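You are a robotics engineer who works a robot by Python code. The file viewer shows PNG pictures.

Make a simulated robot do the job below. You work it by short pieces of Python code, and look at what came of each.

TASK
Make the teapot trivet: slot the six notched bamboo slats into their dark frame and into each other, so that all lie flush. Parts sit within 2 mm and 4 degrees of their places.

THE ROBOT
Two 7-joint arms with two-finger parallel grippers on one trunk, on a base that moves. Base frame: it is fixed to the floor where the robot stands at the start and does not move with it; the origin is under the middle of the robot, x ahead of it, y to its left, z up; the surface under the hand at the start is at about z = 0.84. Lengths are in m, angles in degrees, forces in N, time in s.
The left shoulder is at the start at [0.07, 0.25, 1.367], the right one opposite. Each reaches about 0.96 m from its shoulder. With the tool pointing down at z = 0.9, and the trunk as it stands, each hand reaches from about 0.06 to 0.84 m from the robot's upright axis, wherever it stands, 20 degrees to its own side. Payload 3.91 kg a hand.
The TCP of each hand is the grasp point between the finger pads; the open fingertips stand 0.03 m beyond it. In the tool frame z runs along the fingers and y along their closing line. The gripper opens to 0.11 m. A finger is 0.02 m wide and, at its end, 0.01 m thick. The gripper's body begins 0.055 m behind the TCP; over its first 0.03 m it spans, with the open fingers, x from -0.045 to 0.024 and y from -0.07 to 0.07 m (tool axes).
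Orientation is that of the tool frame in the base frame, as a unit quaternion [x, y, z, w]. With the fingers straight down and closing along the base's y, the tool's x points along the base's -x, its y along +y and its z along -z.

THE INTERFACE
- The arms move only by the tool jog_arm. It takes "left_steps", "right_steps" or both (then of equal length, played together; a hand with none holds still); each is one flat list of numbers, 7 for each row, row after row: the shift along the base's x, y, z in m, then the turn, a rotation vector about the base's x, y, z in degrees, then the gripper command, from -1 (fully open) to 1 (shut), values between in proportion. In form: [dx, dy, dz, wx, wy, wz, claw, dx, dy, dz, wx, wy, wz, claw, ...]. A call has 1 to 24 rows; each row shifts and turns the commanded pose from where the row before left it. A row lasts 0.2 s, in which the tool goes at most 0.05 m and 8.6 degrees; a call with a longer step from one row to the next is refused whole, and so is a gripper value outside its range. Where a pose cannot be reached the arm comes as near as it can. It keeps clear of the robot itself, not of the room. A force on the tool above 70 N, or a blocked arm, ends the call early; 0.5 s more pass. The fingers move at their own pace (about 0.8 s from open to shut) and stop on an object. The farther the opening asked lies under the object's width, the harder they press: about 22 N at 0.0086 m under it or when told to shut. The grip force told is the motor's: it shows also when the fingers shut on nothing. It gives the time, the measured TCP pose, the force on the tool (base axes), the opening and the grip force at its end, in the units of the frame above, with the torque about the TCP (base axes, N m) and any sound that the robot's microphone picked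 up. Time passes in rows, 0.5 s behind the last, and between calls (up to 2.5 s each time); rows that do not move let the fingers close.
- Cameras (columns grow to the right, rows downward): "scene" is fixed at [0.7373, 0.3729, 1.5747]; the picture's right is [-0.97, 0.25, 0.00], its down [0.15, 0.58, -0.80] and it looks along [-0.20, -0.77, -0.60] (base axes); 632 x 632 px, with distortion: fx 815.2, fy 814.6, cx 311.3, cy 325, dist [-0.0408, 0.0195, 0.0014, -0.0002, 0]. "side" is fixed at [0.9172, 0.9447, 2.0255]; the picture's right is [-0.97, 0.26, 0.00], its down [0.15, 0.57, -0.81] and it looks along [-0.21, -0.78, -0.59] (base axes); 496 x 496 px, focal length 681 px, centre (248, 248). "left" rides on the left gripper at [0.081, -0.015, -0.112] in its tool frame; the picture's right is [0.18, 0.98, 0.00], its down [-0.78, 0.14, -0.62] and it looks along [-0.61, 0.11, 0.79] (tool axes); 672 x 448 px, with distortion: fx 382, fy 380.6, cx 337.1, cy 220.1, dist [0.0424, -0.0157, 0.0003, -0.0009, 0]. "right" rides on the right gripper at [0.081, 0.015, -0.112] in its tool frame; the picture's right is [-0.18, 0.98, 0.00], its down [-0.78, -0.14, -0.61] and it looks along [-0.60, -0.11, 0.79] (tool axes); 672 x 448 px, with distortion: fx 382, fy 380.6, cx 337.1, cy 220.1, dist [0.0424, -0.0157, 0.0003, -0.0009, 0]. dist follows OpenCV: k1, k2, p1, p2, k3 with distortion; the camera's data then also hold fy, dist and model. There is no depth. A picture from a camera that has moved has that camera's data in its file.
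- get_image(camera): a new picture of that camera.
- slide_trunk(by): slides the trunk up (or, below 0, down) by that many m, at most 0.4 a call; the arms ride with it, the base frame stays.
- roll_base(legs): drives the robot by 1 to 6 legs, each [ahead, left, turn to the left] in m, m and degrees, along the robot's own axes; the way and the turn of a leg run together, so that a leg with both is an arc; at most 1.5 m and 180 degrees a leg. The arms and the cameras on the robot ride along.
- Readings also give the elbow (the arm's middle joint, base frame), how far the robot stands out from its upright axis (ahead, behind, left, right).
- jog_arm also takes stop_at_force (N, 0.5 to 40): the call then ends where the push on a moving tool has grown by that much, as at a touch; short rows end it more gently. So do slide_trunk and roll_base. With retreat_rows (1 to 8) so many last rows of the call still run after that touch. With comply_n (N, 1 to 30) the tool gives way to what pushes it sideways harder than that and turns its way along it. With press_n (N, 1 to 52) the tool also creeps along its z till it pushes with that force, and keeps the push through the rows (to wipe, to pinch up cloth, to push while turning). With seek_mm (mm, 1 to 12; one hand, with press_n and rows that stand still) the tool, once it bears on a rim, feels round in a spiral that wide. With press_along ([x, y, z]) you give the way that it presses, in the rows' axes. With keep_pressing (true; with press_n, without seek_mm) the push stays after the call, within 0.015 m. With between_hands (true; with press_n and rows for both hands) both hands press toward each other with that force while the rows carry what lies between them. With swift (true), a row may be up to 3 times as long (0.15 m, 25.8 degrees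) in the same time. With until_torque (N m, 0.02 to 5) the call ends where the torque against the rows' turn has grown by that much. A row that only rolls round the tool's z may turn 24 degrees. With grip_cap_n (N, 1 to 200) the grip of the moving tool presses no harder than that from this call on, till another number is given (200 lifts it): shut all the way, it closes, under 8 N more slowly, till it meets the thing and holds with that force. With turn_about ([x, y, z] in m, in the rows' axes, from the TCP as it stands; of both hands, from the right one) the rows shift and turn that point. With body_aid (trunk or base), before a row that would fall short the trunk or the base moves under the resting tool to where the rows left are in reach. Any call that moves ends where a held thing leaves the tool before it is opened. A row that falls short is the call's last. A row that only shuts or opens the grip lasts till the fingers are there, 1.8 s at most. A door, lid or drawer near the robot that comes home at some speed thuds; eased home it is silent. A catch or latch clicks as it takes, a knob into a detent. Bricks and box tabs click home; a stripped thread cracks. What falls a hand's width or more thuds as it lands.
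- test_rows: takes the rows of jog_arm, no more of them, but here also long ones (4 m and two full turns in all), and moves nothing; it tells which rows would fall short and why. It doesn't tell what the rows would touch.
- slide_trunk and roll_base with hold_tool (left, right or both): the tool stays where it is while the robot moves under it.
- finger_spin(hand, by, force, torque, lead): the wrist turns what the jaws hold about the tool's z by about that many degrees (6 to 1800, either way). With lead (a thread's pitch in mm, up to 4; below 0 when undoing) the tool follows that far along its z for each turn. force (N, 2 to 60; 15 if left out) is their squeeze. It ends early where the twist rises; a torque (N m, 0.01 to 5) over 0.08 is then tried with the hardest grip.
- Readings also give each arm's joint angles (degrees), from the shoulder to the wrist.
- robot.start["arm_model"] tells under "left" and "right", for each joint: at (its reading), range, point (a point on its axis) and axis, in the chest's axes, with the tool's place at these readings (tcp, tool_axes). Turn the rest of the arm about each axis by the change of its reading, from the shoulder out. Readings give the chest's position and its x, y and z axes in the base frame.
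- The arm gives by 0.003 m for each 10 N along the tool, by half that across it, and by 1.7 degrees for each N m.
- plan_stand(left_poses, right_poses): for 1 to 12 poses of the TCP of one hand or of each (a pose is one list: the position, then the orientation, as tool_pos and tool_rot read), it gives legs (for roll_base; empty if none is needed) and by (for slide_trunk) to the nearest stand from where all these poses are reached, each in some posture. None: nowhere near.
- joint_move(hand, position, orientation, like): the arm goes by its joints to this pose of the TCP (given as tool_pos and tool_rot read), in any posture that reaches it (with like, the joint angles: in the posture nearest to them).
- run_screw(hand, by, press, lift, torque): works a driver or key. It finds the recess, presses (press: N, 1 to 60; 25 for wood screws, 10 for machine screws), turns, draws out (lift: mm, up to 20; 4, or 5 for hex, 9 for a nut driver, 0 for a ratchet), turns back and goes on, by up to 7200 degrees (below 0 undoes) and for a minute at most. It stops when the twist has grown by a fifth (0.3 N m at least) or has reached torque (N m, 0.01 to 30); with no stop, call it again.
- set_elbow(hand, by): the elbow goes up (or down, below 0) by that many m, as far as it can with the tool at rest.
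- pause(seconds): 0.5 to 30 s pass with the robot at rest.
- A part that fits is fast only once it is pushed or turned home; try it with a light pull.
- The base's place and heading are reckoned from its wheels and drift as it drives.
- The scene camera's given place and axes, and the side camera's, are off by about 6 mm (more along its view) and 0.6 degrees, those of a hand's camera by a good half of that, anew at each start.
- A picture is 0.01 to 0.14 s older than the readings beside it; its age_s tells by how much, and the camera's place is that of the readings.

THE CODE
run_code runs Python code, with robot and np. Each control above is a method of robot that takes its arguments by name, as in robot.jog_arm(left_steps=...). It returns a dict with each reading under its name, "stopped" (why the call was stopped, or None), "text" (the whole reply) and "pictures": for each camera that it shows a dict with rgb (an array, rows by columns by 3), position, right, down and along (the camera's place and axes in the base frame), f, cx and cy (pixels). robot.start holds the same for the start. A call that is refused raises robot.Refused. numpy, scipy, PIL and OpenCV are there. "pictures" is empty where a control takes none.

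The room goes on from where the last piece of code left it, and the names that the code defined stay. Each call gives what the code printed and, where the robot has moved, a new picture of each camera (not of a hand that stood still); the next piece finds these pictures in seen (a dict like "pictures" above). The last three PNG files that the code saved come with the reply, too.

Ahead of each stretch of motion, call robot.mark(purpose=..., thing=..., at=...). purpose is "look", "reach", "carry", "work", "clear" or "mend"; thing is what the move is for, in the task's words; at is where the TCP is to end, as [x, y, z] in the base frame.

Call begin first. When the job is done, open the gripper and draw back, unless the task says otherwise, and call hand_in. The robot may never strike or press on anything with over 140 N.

Request:
begin()

```text
The code runs in /workdir/runs/start0.
clock: 0.0
left_tool_pos: [0.4987, -0.0514, 1.1685]
left_tool_rot: [0.0, 1.0, 0.001, -0.001]
left_force: [-0.3, 0.0, -0.2]
left_ft_torque: [0.02, 0.0, 0.03]
left_finger_gap: 0.1098
left_gripper_force: 0.0
left_joint angles: [86.7, 12.9, -87.4, 101.4, -92.9, 92.4, -91.7]
left_elbow: [0.4624, 0.3211, 1.3485]
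right_tool_pos: [0.3933, -0.5731, 1.1913]
right_tool_rot: [-0.001, 1.0, 0.001, 0.0]
right_force: [0.6, -0.8, -0.5]
right_ft_torque: [-0.03, 0.01, 0.01]
right_finger_gap: 0.11
right_gripper_force: 0.1
right_joint angles: [0.0, 127.2, -29.4, 114.3, 119.3, -52.6, 4.1]
right_elbow: [0.0894, -0.5754, 1.6002]
trunk travel left (down, up): [-0.802, 0.138]
robot x, y, heading: [0.0007, 0.0023, 0.2]
stands out: [0.544, 0.29, 0.375, 0.654]
chest position: [0.0043, -0.0022, 1.3671]
chest axes: [[1.0, 0.0, -0.0032], [0.0, 1.0, 0.0018], [0.0032, -0.0018, 1.0]]
at 0 s; pictures: scene, right, left, side
```

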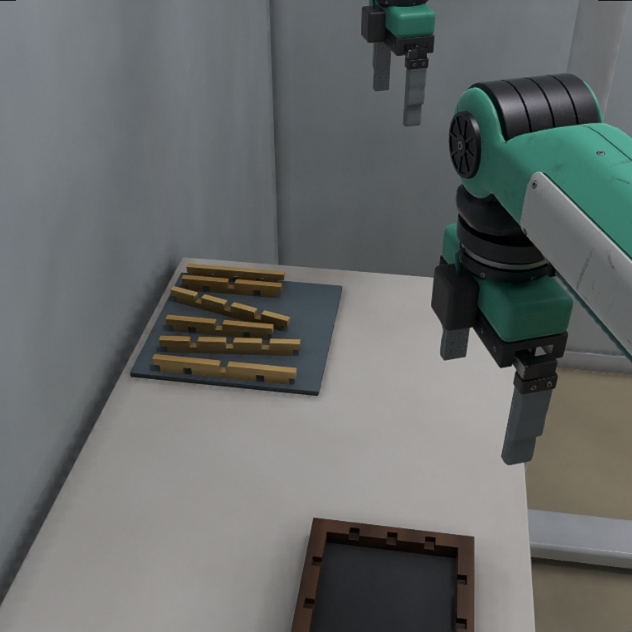

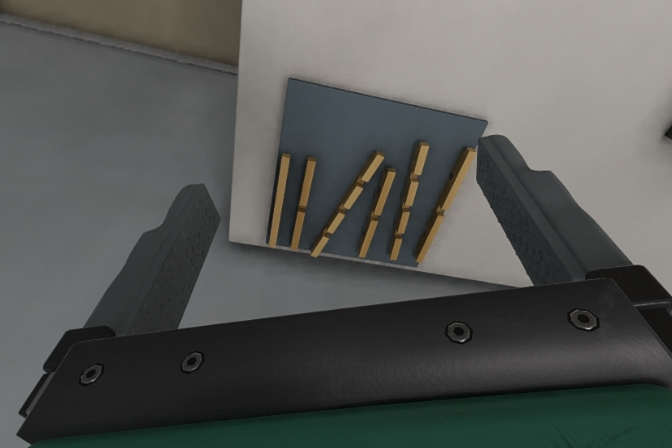

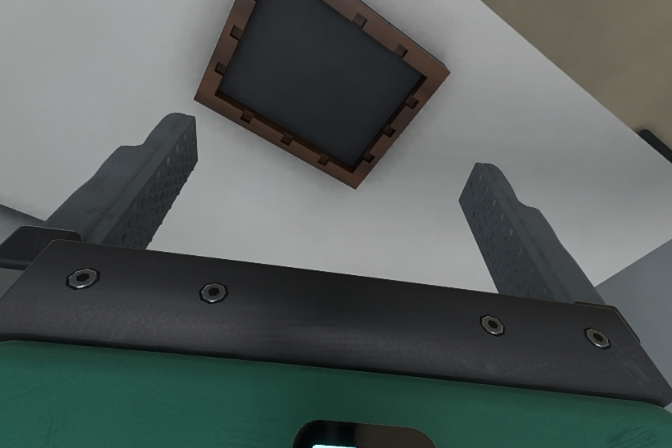

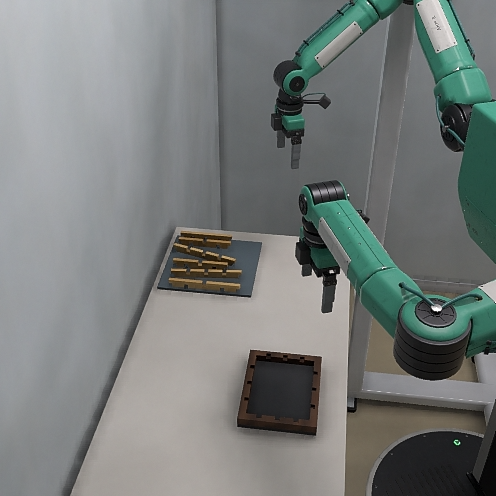

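```python
from PIL import Image
import cv2
print(robot.start.keys())
P=robot.start['pictures']
for k,v in P.items():
    print(k,{a:b for a,b in v.items() if a!='rgb'})
def crop(pic,box,s,name):
    im=Image.fromarray(pic['rgb'] if isinstance(pic,dict) else pic).crop(box)
    im=im.resize((im.width*s,im.height*s),Image.BICUBIC); im.save(name)
crop(P['scene'],(120,245,350,405),6,'a.png')
crop(P['right'],(250,120,500,280),6,'b.png')
crop(P['side'],(150,215,280,305),9,'c.png')
print(robot.start['arm_model'])
```

```text
dict_keys(['stopped', 'text', 'clock', 'left_tool_pos', 'left_tool_rot', 'left_force', 'left_ft_torque', 'left_finger_gap', 'left_gripper_force', 'left_joint angles', 'left_elbow', 'right_tool_pos', 'right_tool_rot', 'right_force', 'right_ft_torque', 'right_finger_gap', 'right_gripper_force', 'right_joint angles', 'right_elbow', 'trunk travel left (down, up)', 'robot x, y, heading', 'stands out', 'chest position', 'chest axes', 'pictures', 'arm_model'])
scene {'position': array([0.7373, 0.3729, 1.5747]), 'right': array([-0.9687,  0.2481,  0.    ]), 'down': array([ 0.1489,  0.5815, -0.7998]), 'along': array([-0.1984, -0.7748, -0.6002]), 'f': 815.2, 'cx': 311.3, 'cy': 325.0, 'fy': 814.6, 'dist': array([-0.0408,  0.0195,  0.0014, -0.0002,  0.    ]), 'model': 'radial', 'age_s': 0.024}
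right {'position': array([ 0.312 , -0.5585,  1.3054]), 'right': array([1.796e-01, 9.837e-01, 9.000e-04]), 'down': array([ 0.7763, -0.1422,  0.6142]), 'along': array([ 0.6044, -0.1096, -0.7892]), 'f': 382.0, 'cx': 337.1, 'cy': 220.1, 'fy': 380.6, 'dist': array([ 0.0424, -0.0157,  0.0003, -0.0009,  0.    ]), 'model': 'radial', 'age_s': 0.02}
left {'position': array([ 0.4169, -0.0657,  1.2802]), 'right': array([-0.1776,  0.9841,  0.0024]), 'down': array([0.7765, 0.1386, 0.6147]), 'along': array([ 0.6045,  0.1111, -0.7888]), 'f': 382.0, 'cx': 337.1, 'cy': 220.1, 'fy': 380.6, 'dist': array([ 0.0424, -0.0157,  0.0003, -0.0009,  0.    ]), 'model': 'radial', 'age_s': 0.025}
side {'position': array([0.9172, 0.9447, 2.0255]), 'right': array([-0.9667,  0.2558,  0.    ]), 'down': array([ 0.1513,  0.5717, -0.8064]), 'along': array([-0.2063, -0.7796, -0.5914]), 'f': 681.4, 'cx': 248.0, 'cy': 248.0, 'age_s': 0.025}
{'left': {'at': [86.69, 12.93, -87.36, 101.41, -92.91, 92.45, -91.65], 'range': [[-66.0, 170.0], [-23.0, 147.0], [-147.0, 147.0], [2.0, 144.0], [-164.0, 164.0], [-115.0, 115.0], [-172.0, 172.0]], 'point': [[0.0656, 0.1769, 0.0002], [0.0656, 0.2525, 0.0001], [0.1824, 0.2793, -0.0063], [0.4594, 0.3225, -0.0206], [0.4828, 0.2048, -0.0161], [0.49, -0.0464, -0.0047], [0.4903, -0.0466, -0.0597]], 'axis': [[0.0, -1.0, 0.0018], [0.0545, 0.0018, 0.9985], [-0.9732, -0.2236, 0.0535], [-0.0441, -0.0467, -0.9979], [-0.0287, 0.9986, -0.0455], [0.9996, 0.0289, 0.0053], [-0.0053, 0.0026, 1.0]], 'slides': [False, False, False, False, False, False, False], 'tcp': [0.491, -0.0469, -0.1947], 'tool_axes': [[-1.0, -0.0001, -0.0053], [-0.0001, 1.0, -0.0026], [0.0053, -0.0026, -1.0]]}, 'right': {'at': [-0.03, 127.23, -29.42, 114.28, 119.33, -52.59, 4.13], 'range': [[-66.0, 170.0], [-23.0, 147.0], [-147.0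, 147.0], [2.0, 144.0], [-164.0, 164.0], [-115.0, 115.0], [-172.0, 172.0]], 'point': [[0.0656, -0.1719, 0.0009], [0.0656, -0.2475, 0.001], [0.0654, -0.3429, 0.0738], [0.0824, -0.5715, 0.2358], [0.1838, -0.5819, 0.1722], [0.384, -0.5679, 0.0205], [0.3843, -0.568, -0.0345]], 'axis': [[0.0, -1.0, 0.0018], [-1.0, 0.0, -0.0027], [-0.0016, -0.7951, 0.6064], [0.4893, 0.5282, 0.694], [0.7957, 0.0555, -0.6032], [0.0717, -0.9974, 0.0028], [0.0056, -0.0024, -1.0]], 'slides': [False, False, False, False, False, False, False], 'tcp': [0.385, -0.5684, -0.1695], 'tool_axes': [[-1.0, 0.0004, -0.0056], [0.0004, 1.0, -0.0024], [0.0056, -0.0024, -1.0]]}}
at 0 s; pictures: a.png, b.png, c.png
```

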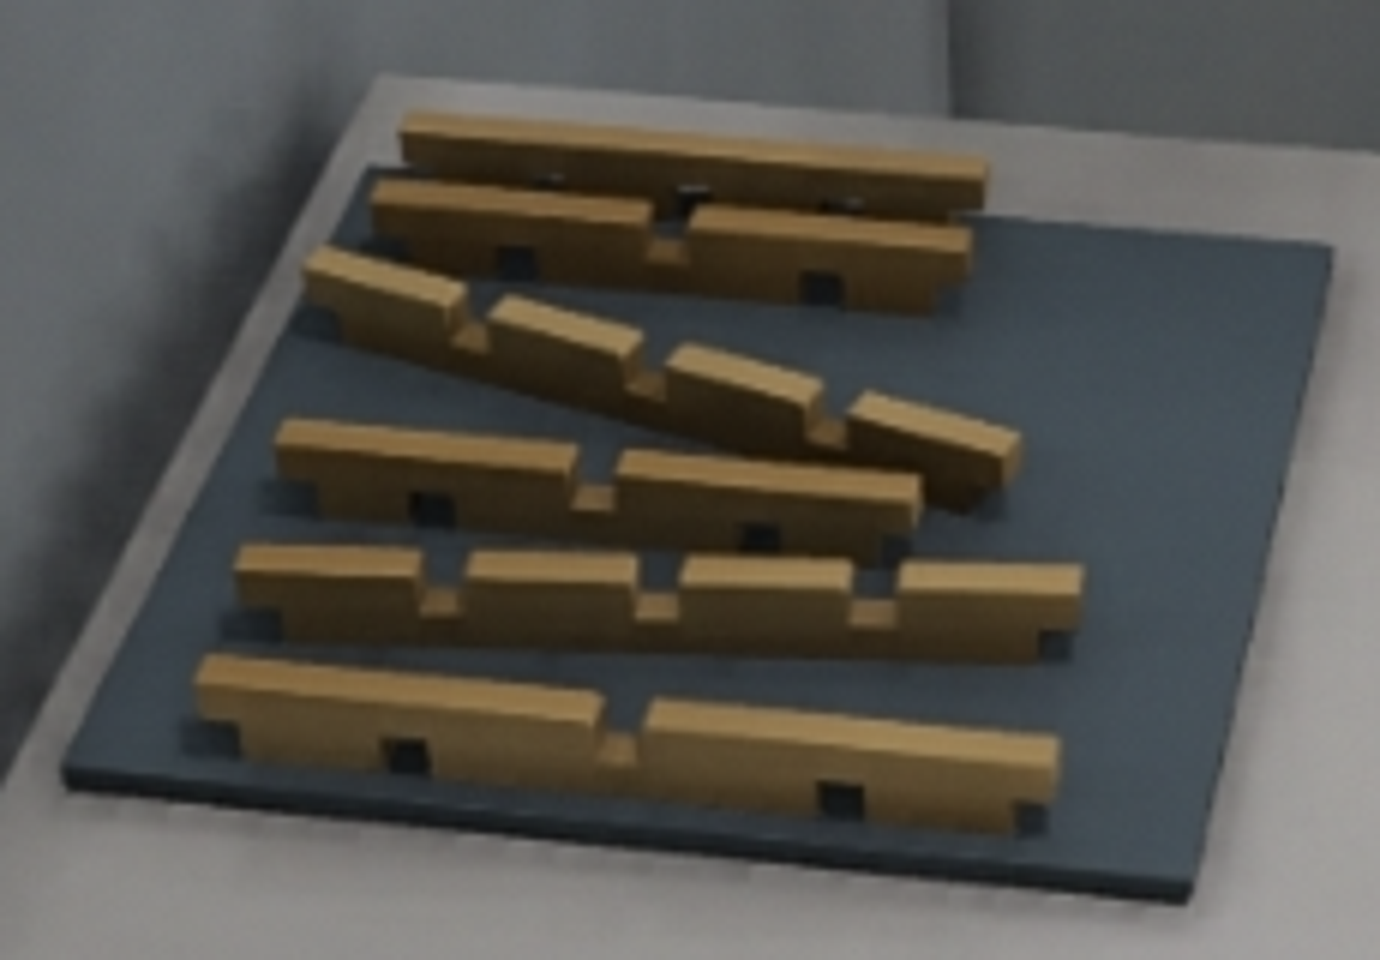

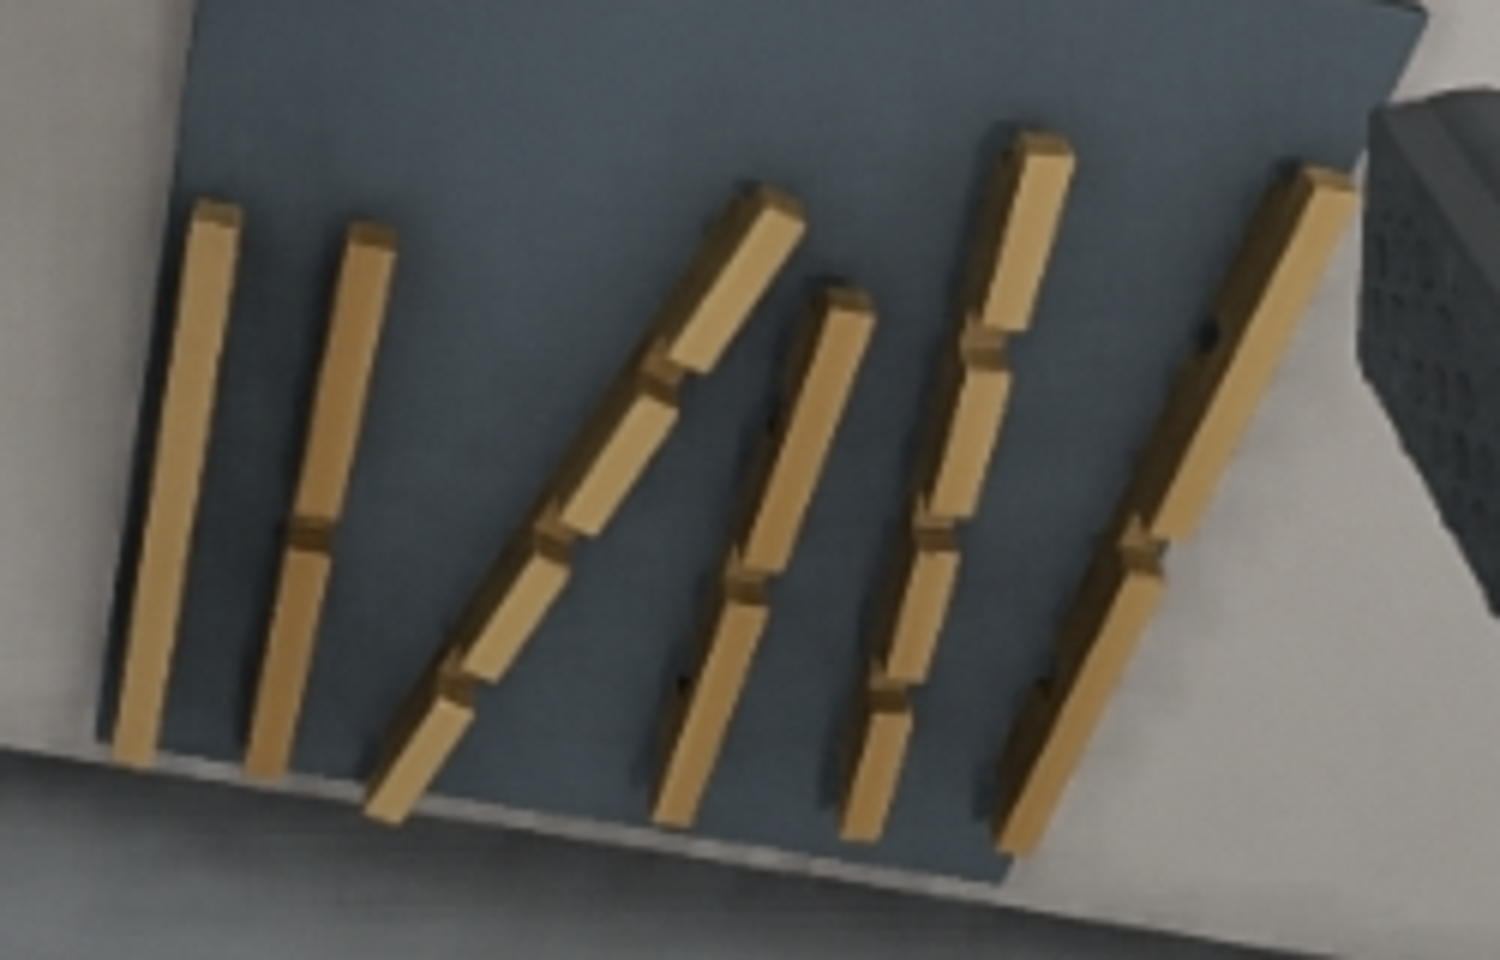

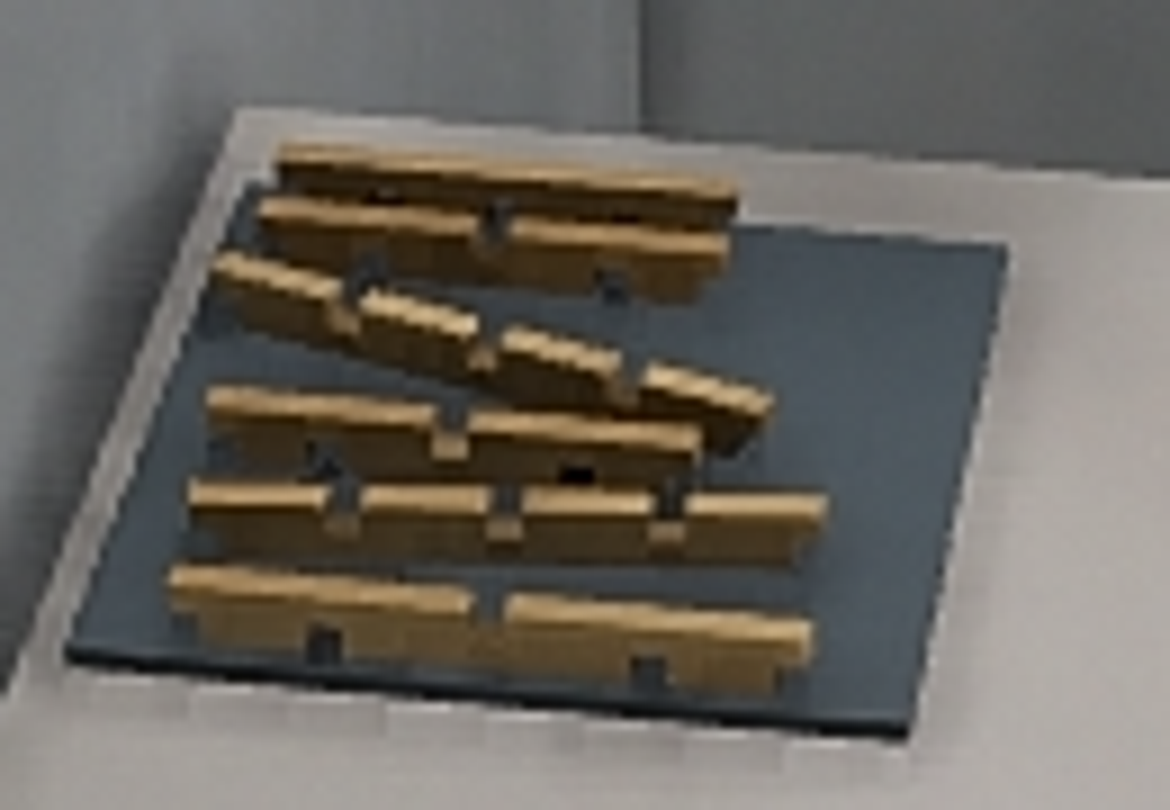

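```python
from scipy.spatial.transform import Rotation as Rot
from scipy.optimize import least_squares
def Kd(p):
    K=np.array([[p['f'],0,p['cx']],[0,p.get('fy',p['f']),p['cy']],[0,0,1.]])
    return K,np.array(p.get('dist',np.zeros(5)),float)
def Rc(p):
    R=np.stack([p['right'],p['down'],p['along']],1)
    u,s,vt=np.linalg.svd(R); return u@vt
def ray(p,uv):
    K,d=Kd(p); n=cv2.undistortPoints(np.array(uv,float).reshape(-1,1,2),K,d).reshape(-1,2)
    v=np.c_[n,np.ones(len(n))]@Rc(p).T
    return v/np.linalg.norm(v,axis=1)[:,None]
def onz(p,uv,z):
    v=ray(p,uv); o=np.array(p['position']); return o+v*((z-o[2])/v[:,2])[:,None]
def proj(p,X):
    K,d=Kd(p); Xc=(np.array(X,float).reshape(-1,3)-p['position'])@Rc(p)
    return cv2.projectPoints(Xc,np.zeros(3),np.zeros(3),K,d)[0].reshape(-1,2)
def tri(obs):
    A=np.zeros((3,3));b=np.zeros(3)
    for p,uv in obs:
        v=ray(p,uv)[0];M=np.eye(3)-np.outer(v,v);A+=M;b+=M@p['position']
    X=np.linalg.solve(A,b)
    return X,[np.round(proj(p,X)[0]-uv,1) for p,uv in obs]
np.set_printoptions(precision=4,suppress=True,linewidth=160)
sc=lambda x,y:np.array([120+(x+.5)/6-.5,245+(y+.5)/6-.5])
rr=lambda x,y:np.array([250+(x+.5)/6-.5,120+(y+.5)/6-.5])
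ends={'S1':[((200,668),(1015,852)),((1058,750),(1335,188))],
'S2':[((238,557),(858,840)),((1082,578),(1050,155))],
'S3':[((280,430),(671,826)),((919,487),(852,310))],
'S4':[((312,260),(381,820)),((1012,445),(786,215))],
'S5':[((375,190),(265,776)),((969,238),(371,246))],
'S6':[((403,123),(134,765)),((987,168),(216,225))]}
for k,e in ends.items():
    r=[tri([(P['scene'],sc(*a)),(P['right'],rr(*b))]) for a,b in e]
    d=r[0][0]-r[1][0]
    print(k,r,np.linalg.norm(d),np.degrees(np.arctan2(d[1],d[0])),(r[0][0]+r[1][0])/2)
crop(P['scene'],(280,505,490,632),6,'a.png')
crop(P['left'],(180,0,465,200),5,'b.png')
crop(P['side'],(225,340,335,445),10,'c.png')
```

```text
S1 [(array([ 0.734 , -0.508 ,  0.8834]), [array([-1.3, -1.1]), array([ 0.5, -1.4])]), (array([ 0.5554, -0.4339,  0.8828]), [array([-2.8, -1.3]), array([ 1.4, -3.2])])] 0.19335777740775137 -22.53149643585964 [ 0.6447 -0.471   0.8831]
S2 [(array([ 0.7217, -0.5466,  0.884 ]), [array([-1.4, -1.3]), array([ 0.6, -1.6])]), (array([ 0.5363, -0.4906,  0.8845]), [array([-2.7, -1.4]), array([ 1.4, -3.4])])] 0.1937374579872373 -16.818997172189903 [ 0.629  -0.5186  0.8842]
S3 [(array([ 0.7069, -0.5921,  0.8855]), [array([-1.4, -1.3]), array([ 0.6, -1.7])]), (array([ 0.5649, -0.5331,  0.8851]), [array([-2.4, -1.4]), array([ 1.1, -2.9])])] 0.15382436439263988 -22.579716187298395 [ 0.6359 -0.5626  0.8853]
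S4 [(array([ 0.6913, -0.6628,  0.8857]), [array([-1.4, -1.4]), array([ 0.7, -1.9])]), (array([ 0.54  , -0.5442,  0.8849]), [array([-2.5, -1.4]), array([ 1.2, -3.1])])] 0.19221418787810052 -38.10066661597359 [ 0.6157 -0.6035  0.8853]
S5 [(array([ 0.6717, -0.6877,  0.8868]), [array([-1., -1.]), array([ 0.5, -1.4])]), (array([ 0.5309, -0.6289,  0.8874]), [array([-2. , -1.3]), array([ 1. , -2.8])])] 0.15253880103825876 -22.66893921768342 [ 0.6013 -0.6583  0.8871]
S6 [(array([ 0.661 , -0.7174,  0.8876]), [array([-1.2, -1.3]), array([ 0.7, -1.8])]), (array([ 0.5198, -0.6584,  0.8882]), [array([-2.1, -1.5]), array([ 1.1, -3.1])])] 0.15301772527757632 -22.65867511539809 [ 0.5904 -0.6879  0.8879]
at 0 s; pictures: a.png, b.png, c.png
```

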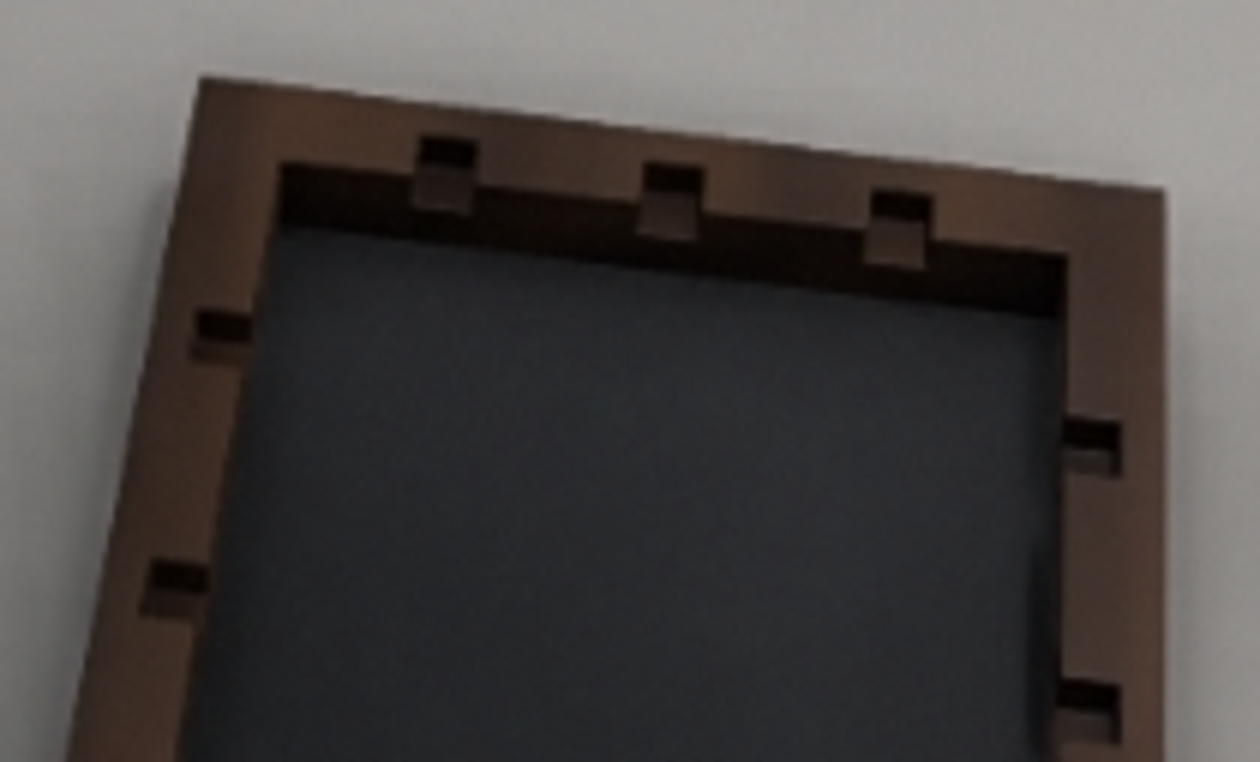

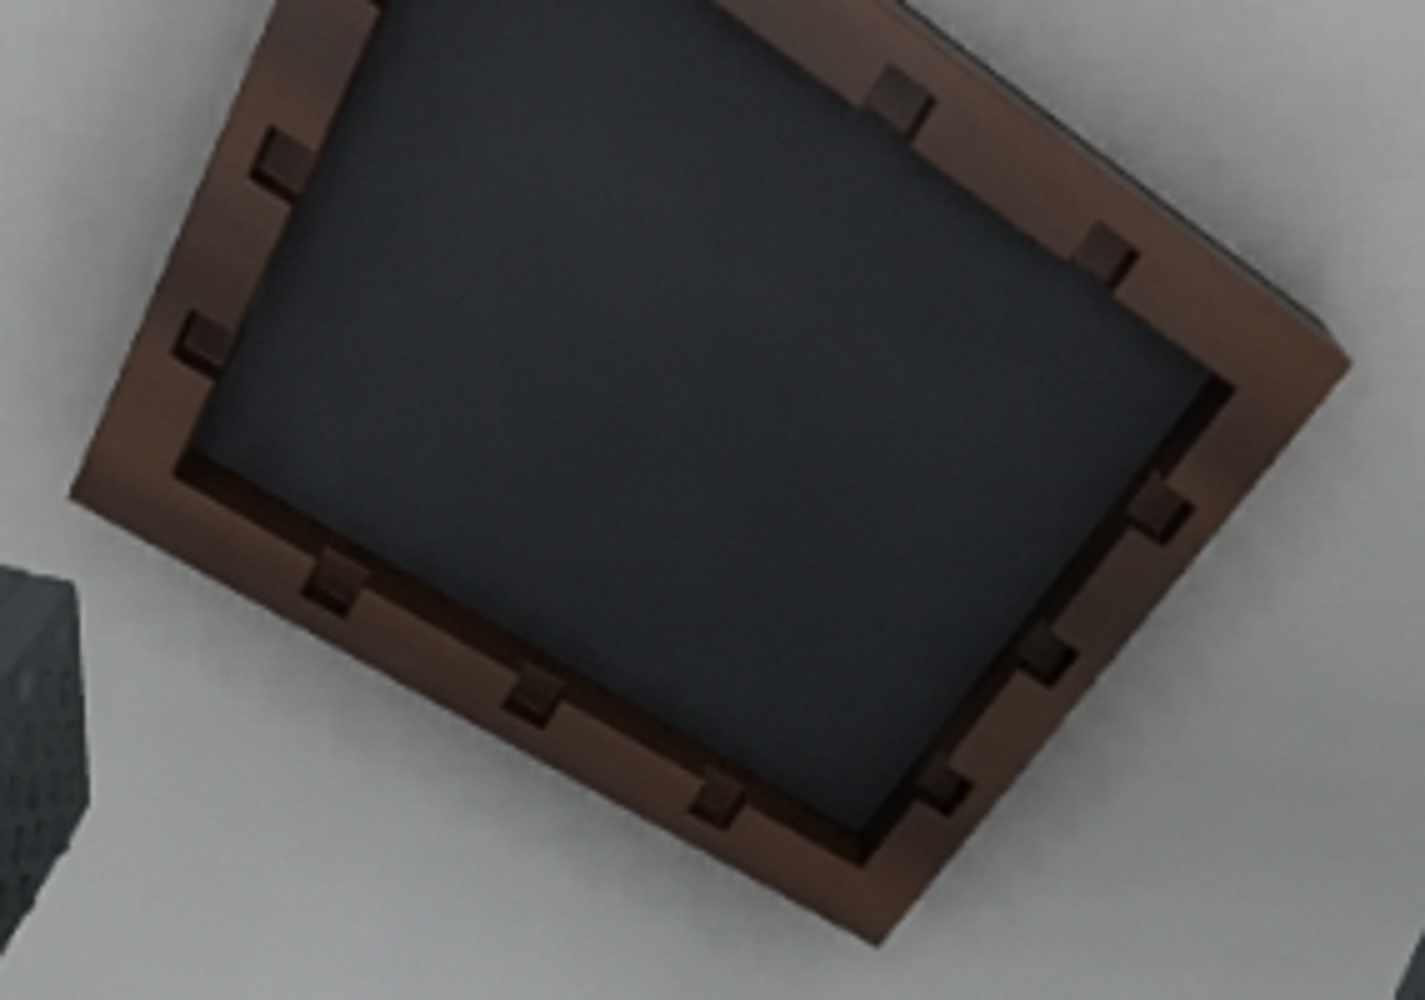

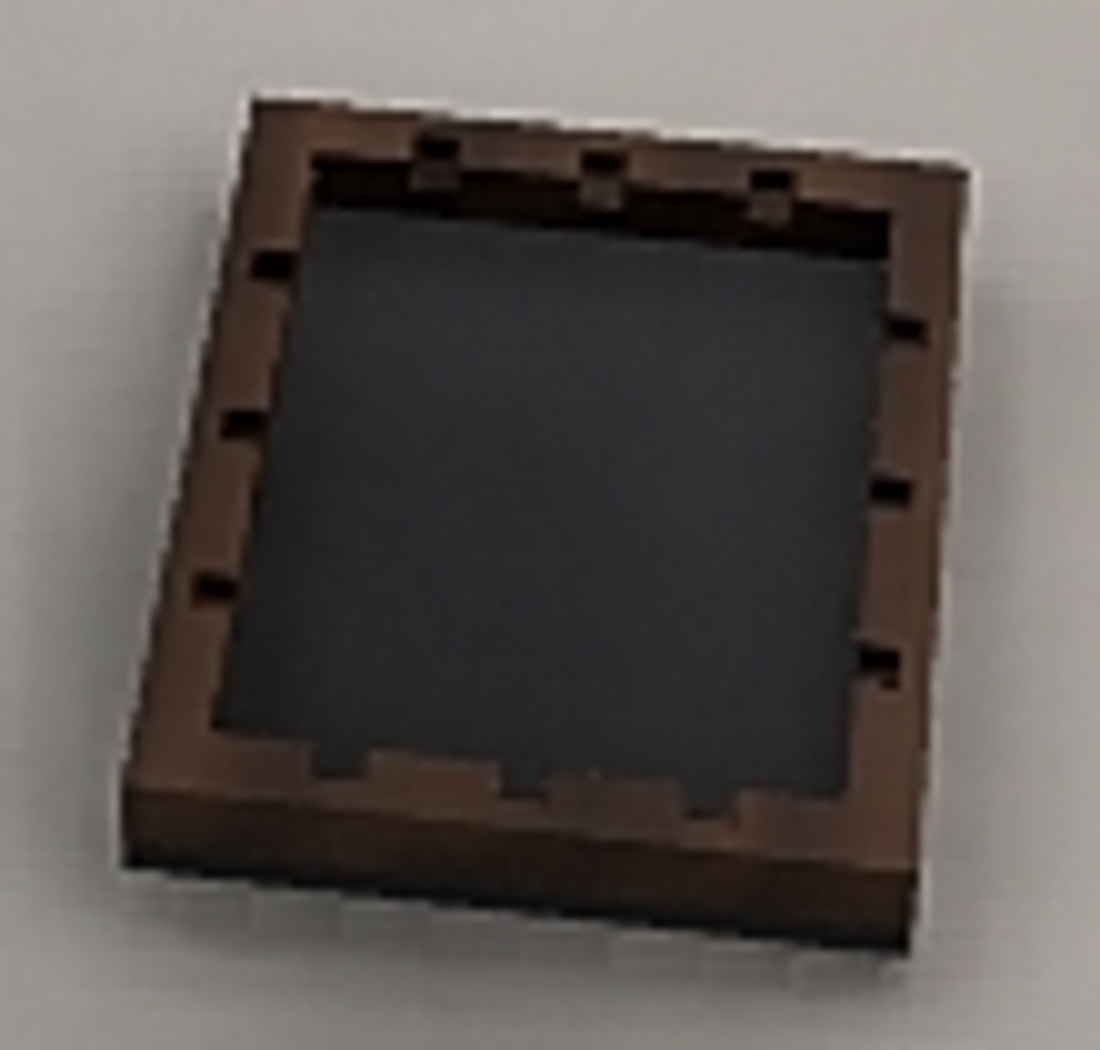

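```python
def un(o,s): return lambda x,y:np.array([o[0]+(x+.5)/s-.5,o[1]+(y+.5)/s-.5])
a=un((280,505),6); b=un((180,0),5); c=un((225,340),10)
pts={'far_right_out':[('scene',a(201,77)),('left',b(69,496)),('side',c(252,97))],
'near_right_out':[('scene',a(1165,190)),('side',c(968,168))],
'far_left_out':[('left',b(878,947)),('side',c(122,787))],
'near_left_out':[('left',b(1353,362)),('side',c(918,872))],
'far_right_in':[('scene',a(280,162)),('left',b(174,470)),('side',c(313,155))],
'near_right_in':[('scene',a(1067,256)),('side',c(890,213))],
'far_left_in':[('left',b(862,866)),('side',c(212,730))],
'near_left_in':[('left',b(1236,387)),('side',c(845,800))],
}
FP={}
for k,o in pts.items():
    FP[k],e=tri([(P[n],uv) for n,uv in o]); print(k,FP[k],e,[ (n,onz(P[n],uv,0.868)[0]) for n,uv in o])
print(robot.start['text'])
```

```text
far_right_out [ 0.5996 -0.196   0.8608] [array([-8.8,  6.9]), array([-2.5,  0.6]), array([ 4.6, -2.2])] [('scene', array([ 0.5893, -0.1971,  0.868 ])), ('left', array([ 0.5952, -0.191 ,  0.868 ])), ('side', array([ 0.614 , -0.1847,  0.868 ]))]
near_right_out [ 0.4514 -0.1074  0.889 ] [array([-9.9,  7.7]), array([ 4.4, -3.5])] [('scene', array([ 0.4283, -0.1289,  0.868 ])), ('side', array([ 0.4567, -0.1187,  0.868 ]))]
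far_left_out [0.6895 0.0053 0.8581] [array([-2.7,  2.5]), array([1.9, 1.2])] [('left', array([0.6786, 0.0062, 0.868 ])), ('side', array([0.6945, 0.009 , 0.868 ]))]
near_left_out [0.5277 0.0726 0.8605] [array([-5.7,  6.4]), array([3.8, 0.8])] [('left', array([0.5185, 0.0737, 0.868 ])), ('side', array([0.5372, 0.0741, 0.868 ]))]
far_right_in [ 0.5902 -0.1737  0.8603] [array([-8.6,  7.1]), array([-2.9,  1.1]), array([ 4.7, -2.1])] [('scene', array([ 0.5804, -0.1747,  0.868 ])), ('left', array([ 0.5852, -0.1687,  0.868 ])), ('side', array([ 0.605 , -0.1624,  0.868 ]))]
near_right_in [ 0.469  -0.1074  0.8778] [array([-10.6,   7. ]), array([ 4.7, -3.1])] [('scene', array([ 0.4509, -0.1198,  0.868 ])), ('side', array([ 0.4793, -0.1096,  0.868 ]))]
far_left_in [ 0.6663 -0.0042  0.8584] [array([-3.1,  3. ]), array([2.2, 1.3])] [('left', array([ 0.6557, -0.0027,  0.868 ])), ('side', array([ 0.672 , -0.0011,  0.868 ]))]
near_left_in [0.5367 0.05   0.8599] [array([-5.3,  6. ]), array([3.6, 0.9])] [('left', array([0.5275, 0.0513, 0.868 ])), ('side', array([0.5459, 0.0519, 0.868 ]))]
clock: 0.0
left_tool_pos: [0.4987, -0.0514, 1.1685]
left_tool_rot: [0.0, 1.0, 0.001, -0.001]
left_force: [-0.3, 0.0, -0.2]
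left_ft_torque: [0.02, 0.0, 0.03]
left_finger_gap: 0.1098
left_gripper_force: 0.0
left_joint angles: [86.7, 12.9, -87.4, 101.4, -92.9, 92.4, -91.7]
left_elbow: [0.4624, 0.3211, 1.3485]
right_tool_pos: [0.3933, -0.5731, 1.1913]
right_tool_rot: [-0.001, 1.0, 0.001, 0.0]
right_force: [0.6, -0.8, -0.5]
right_ft_torque: [-0.03, 0.01, 0.01]
right_finger_gap: 0.11
right_gripper_force: 0.1
right_joint angles: [0.0, 127.2, -29.4, 114.3, 119.3, -52.6, 4.1]
right_elbow: [0.0894, -0.5754, 1.6002]
trunk travel left (down, up): [-0.802, 0.138]
robot x, y, heading: [0.0007, 0.0023, 0.2]
stands out: [0.544, 0.29, 0.375, 0.654]
chest position: [0.0043, -0.0022, 1.3671]
chest axes: [[1.0, 0.0, -0.0032], [0.0, 1.0, 0.0018], [0.0032, -0.0018, 1.0]]
at 0 s; pictures: none, as the robot has not moved
```

```python
src = r'''
import numpy as np, cv2
from PIL import Image, ImageDraw
from scipy.spatial.transform import Rotation as Rot
from scipy.optimize import least_squares
from scipy.ndimage import map_coordinates, gaussian_filter
KIND={'S1':('L','dud'),'S2':('L','uuu'),'S3':('S','dud'),'S4':('L','uuu'),'S5':('S','dud'),'S6':('S','ddd')}
def rv(v): return Rot.from_rotvec(v).as_matrix()
def Rz(a): return rv([0,0,a])
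def slat_geom(name,V):
    # origin: middle of the top face; x along
    k,n=KIND[name]; L=V['L'+k][0]/2; p=V['p'+k][0]; t=V['t'][0]/2; H=V['H'][0]; w=V['w'][0]/2; e=V['e'][0]; ht=V['ht'][0]; du=V['du'][0]; dd=V['dd'][0]
    off=V.get('n'+name,np.zeros(3)); cs=np.array([-p,0,p])+off
    prof=[(-L,0)]
    for c,m in zip(cs,n):
        if m=='u': prof+=[(c-w,0),(c-w,-du),(c+w,-du),(c+w,0)]
    prof+=[(L,0),(L,-ht),(L-e,-ht),(L-e,-H)]
    for c,m in list(zip(cs,n))[::-1]:
        if m=='d': prof+=[(c+w,-H),(c+w,-dd),(c-w,-dd),(c-w,-H)]
    prof+=[(-L+e,-H),(-L+e,-ht),(-L,-ht)]
    E=[]
    for i,(x,z) in enumerate(prof):
        x2,z2=prof[(i+1)%len(prof)]
        E+=[((x,-t,z),(x2,-t,z2)),((x,t,z),(x2,t,z2)),((x,-t,z),(x,t,z))]
    B=[((-L,-t,-ht),(-L+e,t,0)),((L-e,-t,-ht),(L,t,0))]
    x0=-L+e
    for c,m in zip(cs,n):
        B.append(((x0,-t,-H),(c-w,t,0)))
        B.append(((c-w,-t,-H),(c+w,t,-du)) if m=='u' else ((c-w,-t,-dd),(c+w,t,0))); x0=c+w
    B.append(((x0,-t,-H),(L-e,t,0)))
    return np.array(E,float),np.array(B,float)
def frame_geom(V):
    # origin: middle at top level; x = short way (u), y = long way (v)
    a=V['Fa'][0]/2;b=V['Fb'][0]/2;W=V['FW'][0];H=V['FH'][0];w=V['Fw'][0]/2;e=V['Fe'][0];d=V['Fd'][0];pS=V['pS'][0];pL=V['pL'][0]
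    E=[];B=[]
    for q in range(4):
        A_,B_,p=(a,b,pL) if q%2==0 else (b,a,pS)
        R=np.round(Rz(q*np.pi/2))
        e_=[((A_+W,-B_-W,0),(A_+W,B_+W,0)),((A_+W,B_+W,0),(A_+W,B_+W,-H)),((A_,-B_,-H),(A_,B_,-H)),((A_+W,-B_-W,-V['FT'][0]),(A_+W,B_+W,-V['FT'][0]))]
        b_=[((A_+e,-B_-W,-H),(A_+W,B_+W,0)),((A_,-B_-W,-V['FT'][0]),(A_+W,B_+W,-d))]
        y0=-B_; yb=-B_-W
        for c in (-p,0,p):
            e_+=[((A_,y0,0),(A_,c-w,0)),((A_,c-w,0),(A_+e,c-w,0)),((A_+e,c-w,0),(A_+e,c+w,0)),((A_,c+w,0),(A_+e,c+w,0)),
                 ((A_,c-w,-d),(A_,c+w,-d)),((A_,c-w,-d),(A_+e,c-w,-d)),((A_+e,c-w,-d),(A_+e,c+w,-d)),((A_,c+w,-d),(A_+e,c+w,-d))]
            b_.append(((A_,yb,-d),(A_+e,c-w,0))); y0=yb=c+w
        e_.append(((A_,y0,0),(A_,B_,0))); b_.append(((A_,yb,-d),(A_+e,B_+W,0)))
        E.append(np.array(e_)@R.T); bb=np.array(b_)@R.T; B.append(np.stack([bb.min(1),bb.max(1)],1))
    return np.concatenate(E),np.concatenate(B)
def geom(n,V): return frame_geom(V) if n=='F' else slat_geom(n,V)
def pose(v): # x y z yaw roll pitch
    return Rz(v[3])@rv([v[4],v[5],0]),np.array(v[:3])
def Rc(p):
    R=np.stack([p['right'],p['down'],p['along']],1)
    u,s,vt=np.linalg.svd(R); return u@vt
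def cam(view,V):
    p=view['pic']; R=view.setdefault('R0',Rc(p)); m=V['cam_'+view['cam']]
    o=np.array(p['position'])+R@m[:3]; R=R@rv(m[3:])
    k='d_'+view['id']
    if k in V:
        d=V[k]; Q=rv(d[3:]); c=view['tcp']; o=c+Q@(o-c)+d[:3]; R=Q@R
    return R,o
def prj(p,R,o,X):
    c=(X-o)@R; z=np.maximum(c[:,2],1e-3); x=c[:,0]/z;y=c[:,1]/z
    k1,k2,p1,p2,k3=p.get('dist',np.zeros(5)); r2=np.minimum(x*x+y*y,2.0); s=1+k1*r2+k2*r2*r2
    xd=x*s+2*p1*x*y+p2*(r2+2*x*x); yd=y*s+p1*(r2+2*y*y)+2*p2*x*y
    return np.c_[p['f']*xd+p['cx'],p.get('fy',p['f'])*yd+p['cy']]
def hidden(X,o,B,R,t,sh=1e-4):
    x=(X-t)@R; d=(o-t)@R-x; d[np.abs(d)<1e-12]=1e-12
    lo=(B[None,:,0]-x[:,None])/d[:,None]; hi=(B[None,:,1]-x[:,None])/d[:,None]
    t0=np.maximum(np.minimum(lo,hi).max(2),0); t1=np.minimum(np.maximum(lo,hi).min(2),1)
    return ((t1-t0)*np.linalg.norm(d,axis=1)[:,None]>sh).any(1)
def hand_boxes(gap,m=0.002):
    g=gap/2
    return np.array([((-.0105-m,g-m,-.06),(.0105+m,g+.011+m,.031+m)),((-.0105-m,-g-.011-m,-.06),(.0105+m,-g+m,.031+m)),
       ((-.013-m,g-m,-.06),(.013+m,g+.018+m,.005+m)),((-.013-m,-g-.018-m,-.06),(.013+m,-g+m,.005+m)),
       ((-.016-m,g-m,-.06),(.016+m,g+.022+m,-.04+m)),((-.016-m,-g-.022-m,-.06),(.016+m,-g+m,-.04+m)),
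       ((-.047,-.072,-.3),(.024,.072,-.055+m))])
def samples(view,V,step=2.5):
    p=view['pic'];R,o=cam(view,V);h,w=p['rgb'].shape[:2]
    G={n:geom(n,V) for n in view['objs']}; T={n:pose(V[k]) for n,k in view['objs'].items()}
    out={}
    for n in view['objs']:
        E=G[n][0]@T[n][0].T+T[n][1]
        a=prj(p,R,o,E[:,0]);b=prj(p,R,o,E[:,1]);l=np.minimum(np.linalg.norm(a-b,axis=1),900)
        ei=[];s=[]
        for i,li in enumerate(l):
            if li<4.5: continue
            m=max(1,int((li-4)/step)); ss=(2+(np.arange(m)+.5)/m*(li-4))/li
            ei+=[i]*m; s+=list(ss)
        if not ei: continue
        ei=np.array(ei);s=np.array(s);D=E[ei,1]-E[ei,0];X=E[ei,0]+D*s[:,None]
        uv=prj(p,R,o,X); tg=prj(p,R,o,X+D*1e-3)-uv; tg/=np.linalg.norm(tg,axis=1)[:,None]+1e-12
        ok=(uv[:,0]>4)&(uv[:,0]<w-5)&(uv[:,1]>4)&(uv[:,1]<h-5)&(((X-o)@R)[:,2]>.02)
        for m in view['objs']:
            if ok.any(): ok[ok]&=~hidden(X[ok],o,G[m][1],*T[m])
        for side,(tp,tR,gap) in view['hands'].items():
            HB=hand_boxes(gap)
            if side!=view['cam']: HB=np.concatenate([hand_boxes(gap,.004),[((-.06,-.075,-.35),(.05,.075,-.05)),((0,-.045,-.15),(.11,.045,-.085))]])
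            if ok.any(): ok[ok]&=~hidden(X[ok],o,HB,tR,tp)
        if ok.any(): out[n]=dict(ei=ei[ok],s=s[ok],uv=uv[ok],n=np.c_[-tg[ok,1],tg[ok,0]])
    return out
def measure(view,V,r=3,thr=2.5,sep=2.5):
    S=samples(view,V)
    if 'img' not in view: view['img']=gaussian_filter(view['pic']['rgb'].astype(float),(.5,.5,0))
    im=view['img']; ds=np.arange(-r-.75,r+.76,.25); M={}
    if not S: view['M']={}; return
    aU=np.concatenate([s['uv'] for s in S.values()]);aN=np.concatenate([s['n'] for s in S.values()])
    from scipy.spatial import cKDTree
    tree=cKDTree(aU)
    for n,s in S.items():
        if n in view.get('skip',()): continue
        uv,nn=s['uv'],s['n'];tg=np.c_[nn[:,1],-nn[:,0]]
        lo=np.full(len(uv),-99.);hi=np.full(len(uv),99.)
        for i,js in enumerate(tree.query_ball_point(uv,2*r+3)):
            dv=aU[js]-uv[i];dn=dv@nn[i];k=(np.abs(dv@tg[i])<1.8)&(np.abs(aN[js]@nn[i])>.8)&(np.abs(dn)>.25)
            if (k&(dn>0)).any(): hi[i]=dn[k&(dn>0)].min()
            if (k&(dn<0)).any(): lo[i]=dn[k&(dn<0)].max()
        pr=0
        for a in (-1,0,1):
            Q=uv[:,None]+nn[:,None]*ds[None,:,None]+a*tg[:,None]
            pr=pr+np.stack([map_coordinates(im[...,c],[Q[...,1],Q[...,0]],order=1,mode='nearest') for c in range(3)],-1)/3
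        g=np.linalg.norm(pr[:,4:]-pr[:,:-4],axis=2)/np.sqrt(3);dc=ds[2:-2]
        gm=g*((dc[None]>lo[:,None]/2-.3)&(dc[None]<hi[:,None]/2+.3))
        j=gm.argmax(1);ii=np.arange(len(j));jj=np.clip(j,1,len(dc)-2)
        g0,g1,g2=g[ii,jj-1],g[ii,jj],g[ii,jj+1]
        ok=(j==jj)&(g1>thr)&(g1>=g0)&(g1>=g2)&(hi>sep)&(lo<-sep)
        d=dc[jj]+.25*.5*(g0-g2)/(g0-2*g1+g2-1e-9)
        for _ in range(2):
            wg=np.maximum(g-.5*g1[:,None],0)*(np.abs(dc[None]-d[:,None])<1.3); d=(wg*dc).sum(1)/(wg.sum(1)+1e-9)
        if ok.any():
            cnt=np.bincount(s['ei'][ok])[s['ei'][ok]]
            lum=pr.mean(2); pol=np.sign(lum[ii,np.minimum(jj+4,len(ds)-1)]-lum[ii,jj])
            M[n]=dict(ei=s['ei'][ok],s=s['s'][ok],n=nn[ok],q=(uv+nn*d[:,None])[ok],pol=pol[ok],w=np.minimum(g1[ok]/8,1)/np.sqrt(1+cnt/6))
    view['M']=M
def vres(view,V,G,raw=False):
    R,o=cam(view,V);r=[];bias=V['b_'+view['cam']][0]
    for n,m in view['M'].items():
        if n not in G: G[n]=geom(n,V)[0]
        E=G[n];Ro,t=pose(V[view['objs'][n]])
        X=(E[m['ei'],0]*(1-m['s'][:,None])+E[m['ei'],1]*m['s'][:,None])@Ro.T+t
        e=((prj(view['pic'],R,o,X)-m['q'])*m['n']).sum(1)-bias*m['pol']
        r.append(e if raw else np.sign(e)*np.sqrt(np.log1p((e/view.get('c',.4))**2))*view.get('c',.4)*m['w']/.2)
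    if raw: return dict(zip(view['M'],r))
    return np.concatenate(r) if r else np.zeros(0)
DIMS=['LL','LS','pL','pS','t','H','w','e','ht','du','dd','Fa','Fb','FW','FH','Fw','Fe','Fd','FT']
def solve(views,V,PR,free,extra=None,it=6):
    idx=[(k,i) for k in free for i in range(len(V[k]))]
    sg=np.array([PR[k][1][i] for k,i in idx]);mu=np.array([PR[k][0][i] for k,i in idx])
    def dep(v,k): return k in DIMS or k in('cam_'+v['cam'],'b_'+v['cam'],'d_'+v['id']) or any(v['objs'][n]==k or k=='n'+n for n in v['M'])
    get=lambda:np.array([V[k][i] for k,i in idx])
    def put(x):
        for (k,i),a in zip(idx,x): V[k][i]=a
    def allr():
        G={};return [vres(v,V,G) for v in views]+[extra(V) if extra else np.zeros(0)],G
    for _ in range(it):
        r,G0=allr();x=get();ofs=np.cumsum([0]+[len(a) for a in r]);J=np.zeros((ofs[-1],len(idx)))
        for c,(k,i) in enumerate(idx):
            V[k][i]+=1e-6;G={} if (k in DIMS or k[0]=='n') else G0
            for vi,v in enumerate(views):
                if dep(v,k): J[ofs[vi]:ofs[vi+1],c]=(vres(v,V,G)-r[vi])/1e-6
            if extra: J[ofs[-2]:,c]=(extra(V)-r[-1])/1e-6
            V[k][i]=x[c]
        r=np.concatenate(r);Js=J*sg;A=Js.T@Js+np.eye(len(x));dx=-np.linalg.solve(A,Js.T@r+(x-mu)/sg)*sg
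        c0=r@r+(((x-mu)/sg)**2).sum()
        for a in (1,.5,.2,0):
            put(x+a*dx);r1=np.concatenate(allr()[0]);c1=r1@r1+(((get()-mu)/sg)**2).sum()
            if c1<c0: break
        if c0-c1<.05: break
    sd=np.sqrt(np.diag(np.linalg.inv(A)))*sg;SD={}
    for (k,i),a in zip(idx,sd): SD.setdefault(k,[]).append(a)
    return {k:np.array(a) for k,a in SD.items()}
def overlay(view,V,name,box=None,s=None,gam=1,only=None,meas=False):
    S=samples(view,V,step=1.5);rgb=view['pic']['rgb'];h,w=rgb.shape[:2]
    if box is None:
        U=np.concatenate([a['uv'] for n,a in S.items() if only is None or n in only]);box=(int(max(U[:,0].min()-12,0)),int(max(U[:,1].min()-12,0)),int(min(U[:,0].max()+12,w)),int(min(U[:,1].max()+12,h)))
    if s is None: s=max(1,int(min(1500/(box[2]-box[0]),1200/(box[3]-box[1]))))
    im=Image.fromarray((255*(rgb/255.)**gam).astype(np.uint8)).crop(box);im=im.resize((im.width*s,im.height*s),Image.BICUBIC);d=ImageDraw.Draw(im)
    for a in S.values():
        for u in (a['uv']-box[:2]+.5)*s-.5: d.rectangle([u[0]-.5,u[1]-.5,u[0]+.5,u[1]+.5],fill=(0,255,255))
    if meas:
        for a in view.get('M',{}).values():
            for u in (a['q']-box[:2]+.5)*s-.5: d.rectangle([u[0]-.5,u[1]-.5,u[0]+.5,u[1]+.5],fill=(255,0,0))
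    im.save(name)
'''
open('em.py','w').write(src); exec(src)
V={};PR={}
def addv(k,v,s):
    v=np.atleast_1d(np.array(v,float));V[k]=v.copy();PR[k]=(v.copy(),np.ones(len(v))*s)
for k,v in dict(LL=.196,LS=.156,pL=.049,pS=.039,t=.010,H=.024,w=.0115,e=.011,ht=.012,du=.012,dd=.012,Fa=.138,Fb=.178,FW=.018,FH=.024,Fw=.0115,Fe=.0105,Fd=.012,FT=.028).items(): addv(k,v,.004)
d2r=np.pi/180
for k,s in (('scene',1),('side',1),('left',.55),('right',.55)):
    addv('cam_'+k,np.zeros(6),s*np.array([.005,.005,.009,.5*d2r,.5*d2r,.5*d2r])); addv('b_'+k,0,.2)
flat=np.array([.03,.03,.03,.2,1e-4,1e-4])
for k,(x,y,a_) in dict(S1=(.6447,-.471,-22.5),S2=(.629,-.5186,-16.8),S3=(.6359,-.5626,-22.6),S4=(.6157,-.6035,-38.1),S5=(.6013,-.6583,-22.7),S6=(.5904,-.6879,-22.7)).items():
    addv(k+'_0',[x,y,.88,a_*d2r,0,0],flat)
addv('F_0',[.56,-.06,.868,-22.7*d2r,0,0],flat)
state={n:n+'_0' for n in list(KIND)+['F']}
VIEWS=[]
def hands(r): return {s:(np.array(r[s+'_tool_pos']),Rot.from_quat(r[s+'_tool_rot']).as_matrix(),r[s+'_finger_gap']) for s in('left','right')}
def mkview(id_,camn,pic,r):
    v=dict(id=id_+camn,cam=camn,pic=pic,objs=dict(state),hands=hands(r))
    if camn in('left','right'):
        v['tcp']=v['hands'][camn][0]; addv('d_'+v['id'],np.zeros(6),np.array([.0003]*3+[.1*d2r]*3))
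    VIEWS.append(v); return v
v0={k:mkview('0',k,P[k],robot.start) for k in P}
# coarse fit on hand-picked points
obs=[]
for k,e in ends.items():
    for sgn,(pa,pb) in zip((1,-1),e): obs+=[('scene',k,sgn,sc(*pa)),('right',k,sgn,rr(*pb))]
sd_=un((150,215),9)
for k,(pa,pb) in dict(S1=((170,574),(812,630)),S2=((190,490),(827,504)),S3=((208,396),(700,436)),S4=((214,261),(770,403)),S5=((261,206),(728,245)),S6=((277,154),(738,188))).items():
    obs+=[('side',k,1,sd_(*pa)),('side',k,-1,sd_(*pb))]
for k,o in pts.items():
    for n,uv in o: obs.append((n,'F',k,uv))
fr=['LL','LS','Fa','Fb','FW']+['cam_'+k for k in P]+list(state.values())
def f(x):
    i=0
    for k in fr: V[k]=x[i:i+len(V[k])].copy();i+=len(V[k])
    r=[]
    for cn,n,q,uv in obs:
        if n=='F':
            a_,b_,c_=q.split('_');W=V['FW'][0]*(c_=='out');X=[(V['Fa'][0]/2+W)*(1 if a_=='far' else -1),(V['Fb'][0]/2+W)*(1 if b_=='left' else -1),0]
        else: X=[q*V['L'+KIND[n][0]][0]/2,0,0]
        R,t=pose(V[n+'_0']);r+=list((prj(P[cn],*cam(v0[cn],V),(R@X+t)[None])[0]-uv)/.5)
    for k in fr: r+=list((V[k]-PR[k][0])/PR[k][1])
    r+=[(V[n+'_0'][2]-V['S1_0'][2])/.0001 for n in KIND]
    return np.array(r)
s=least_squares(f,np.concatenate([V[k] for k in fr]),x_scale=np.concatenate([PR[k][1] for k in fr]));r=f(s.x)
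print(np.std(r[:2*len(obs)])*.5)
for k in fr: print(k,V[k])
overlay(v0['scene'],V,'a.png',only=KIND);overlay(v0['left'],V,'b.png',only='F',gam=.7);overlay(v0['right'],V,'c.png',only=KIND)
```

```text
0.16180045735716875
LL [0.195]
LS [0.1549]
Fa [0.1377]
Fb [0.1779]
FW [0.017]
cam_scene [ 0.0006  0.0018  0.0069 -0.0024 -0.0076  0.0004]
cam_right [ 0.0003 -0.0018 -0.0024  0.0024  0.0011  0.0025]
cam_left [-0.0015  0.0024  0.0017 -0.0019 -0.0019 -0.0018]
cam_side [ 0.0028 -0.0001 -0.0062  0.0074  0.0071 -0.0009]
S1_0 [ 0.6496 -0.4695  0.8779 -0.3944 -0.     -0.    ]
S2_0 [ 0.634  -0.5179  0.8779 -0.2939 -0.      0.    ]
S3_0 [ 0.6414 -0.5628  0.8779 -0.3957 -0.     -0.    ]
S4_0 [ 0.6212 -0.6044  0.8779 -0.6667 -0.      0.    ]
S5_0 [ 0.6072 -0.6609  0.8779 -0.3967 -0.      0.    ]
S6_0 [ 0.5964 -0.6914  0.8779 -0.3949  0.      0.    ]
F_0 [ 0.5591 -0.0607  0.8732 -0.3989  0.      0.    ]
at 0 s; pictures: a.png, b.png, c.png
```

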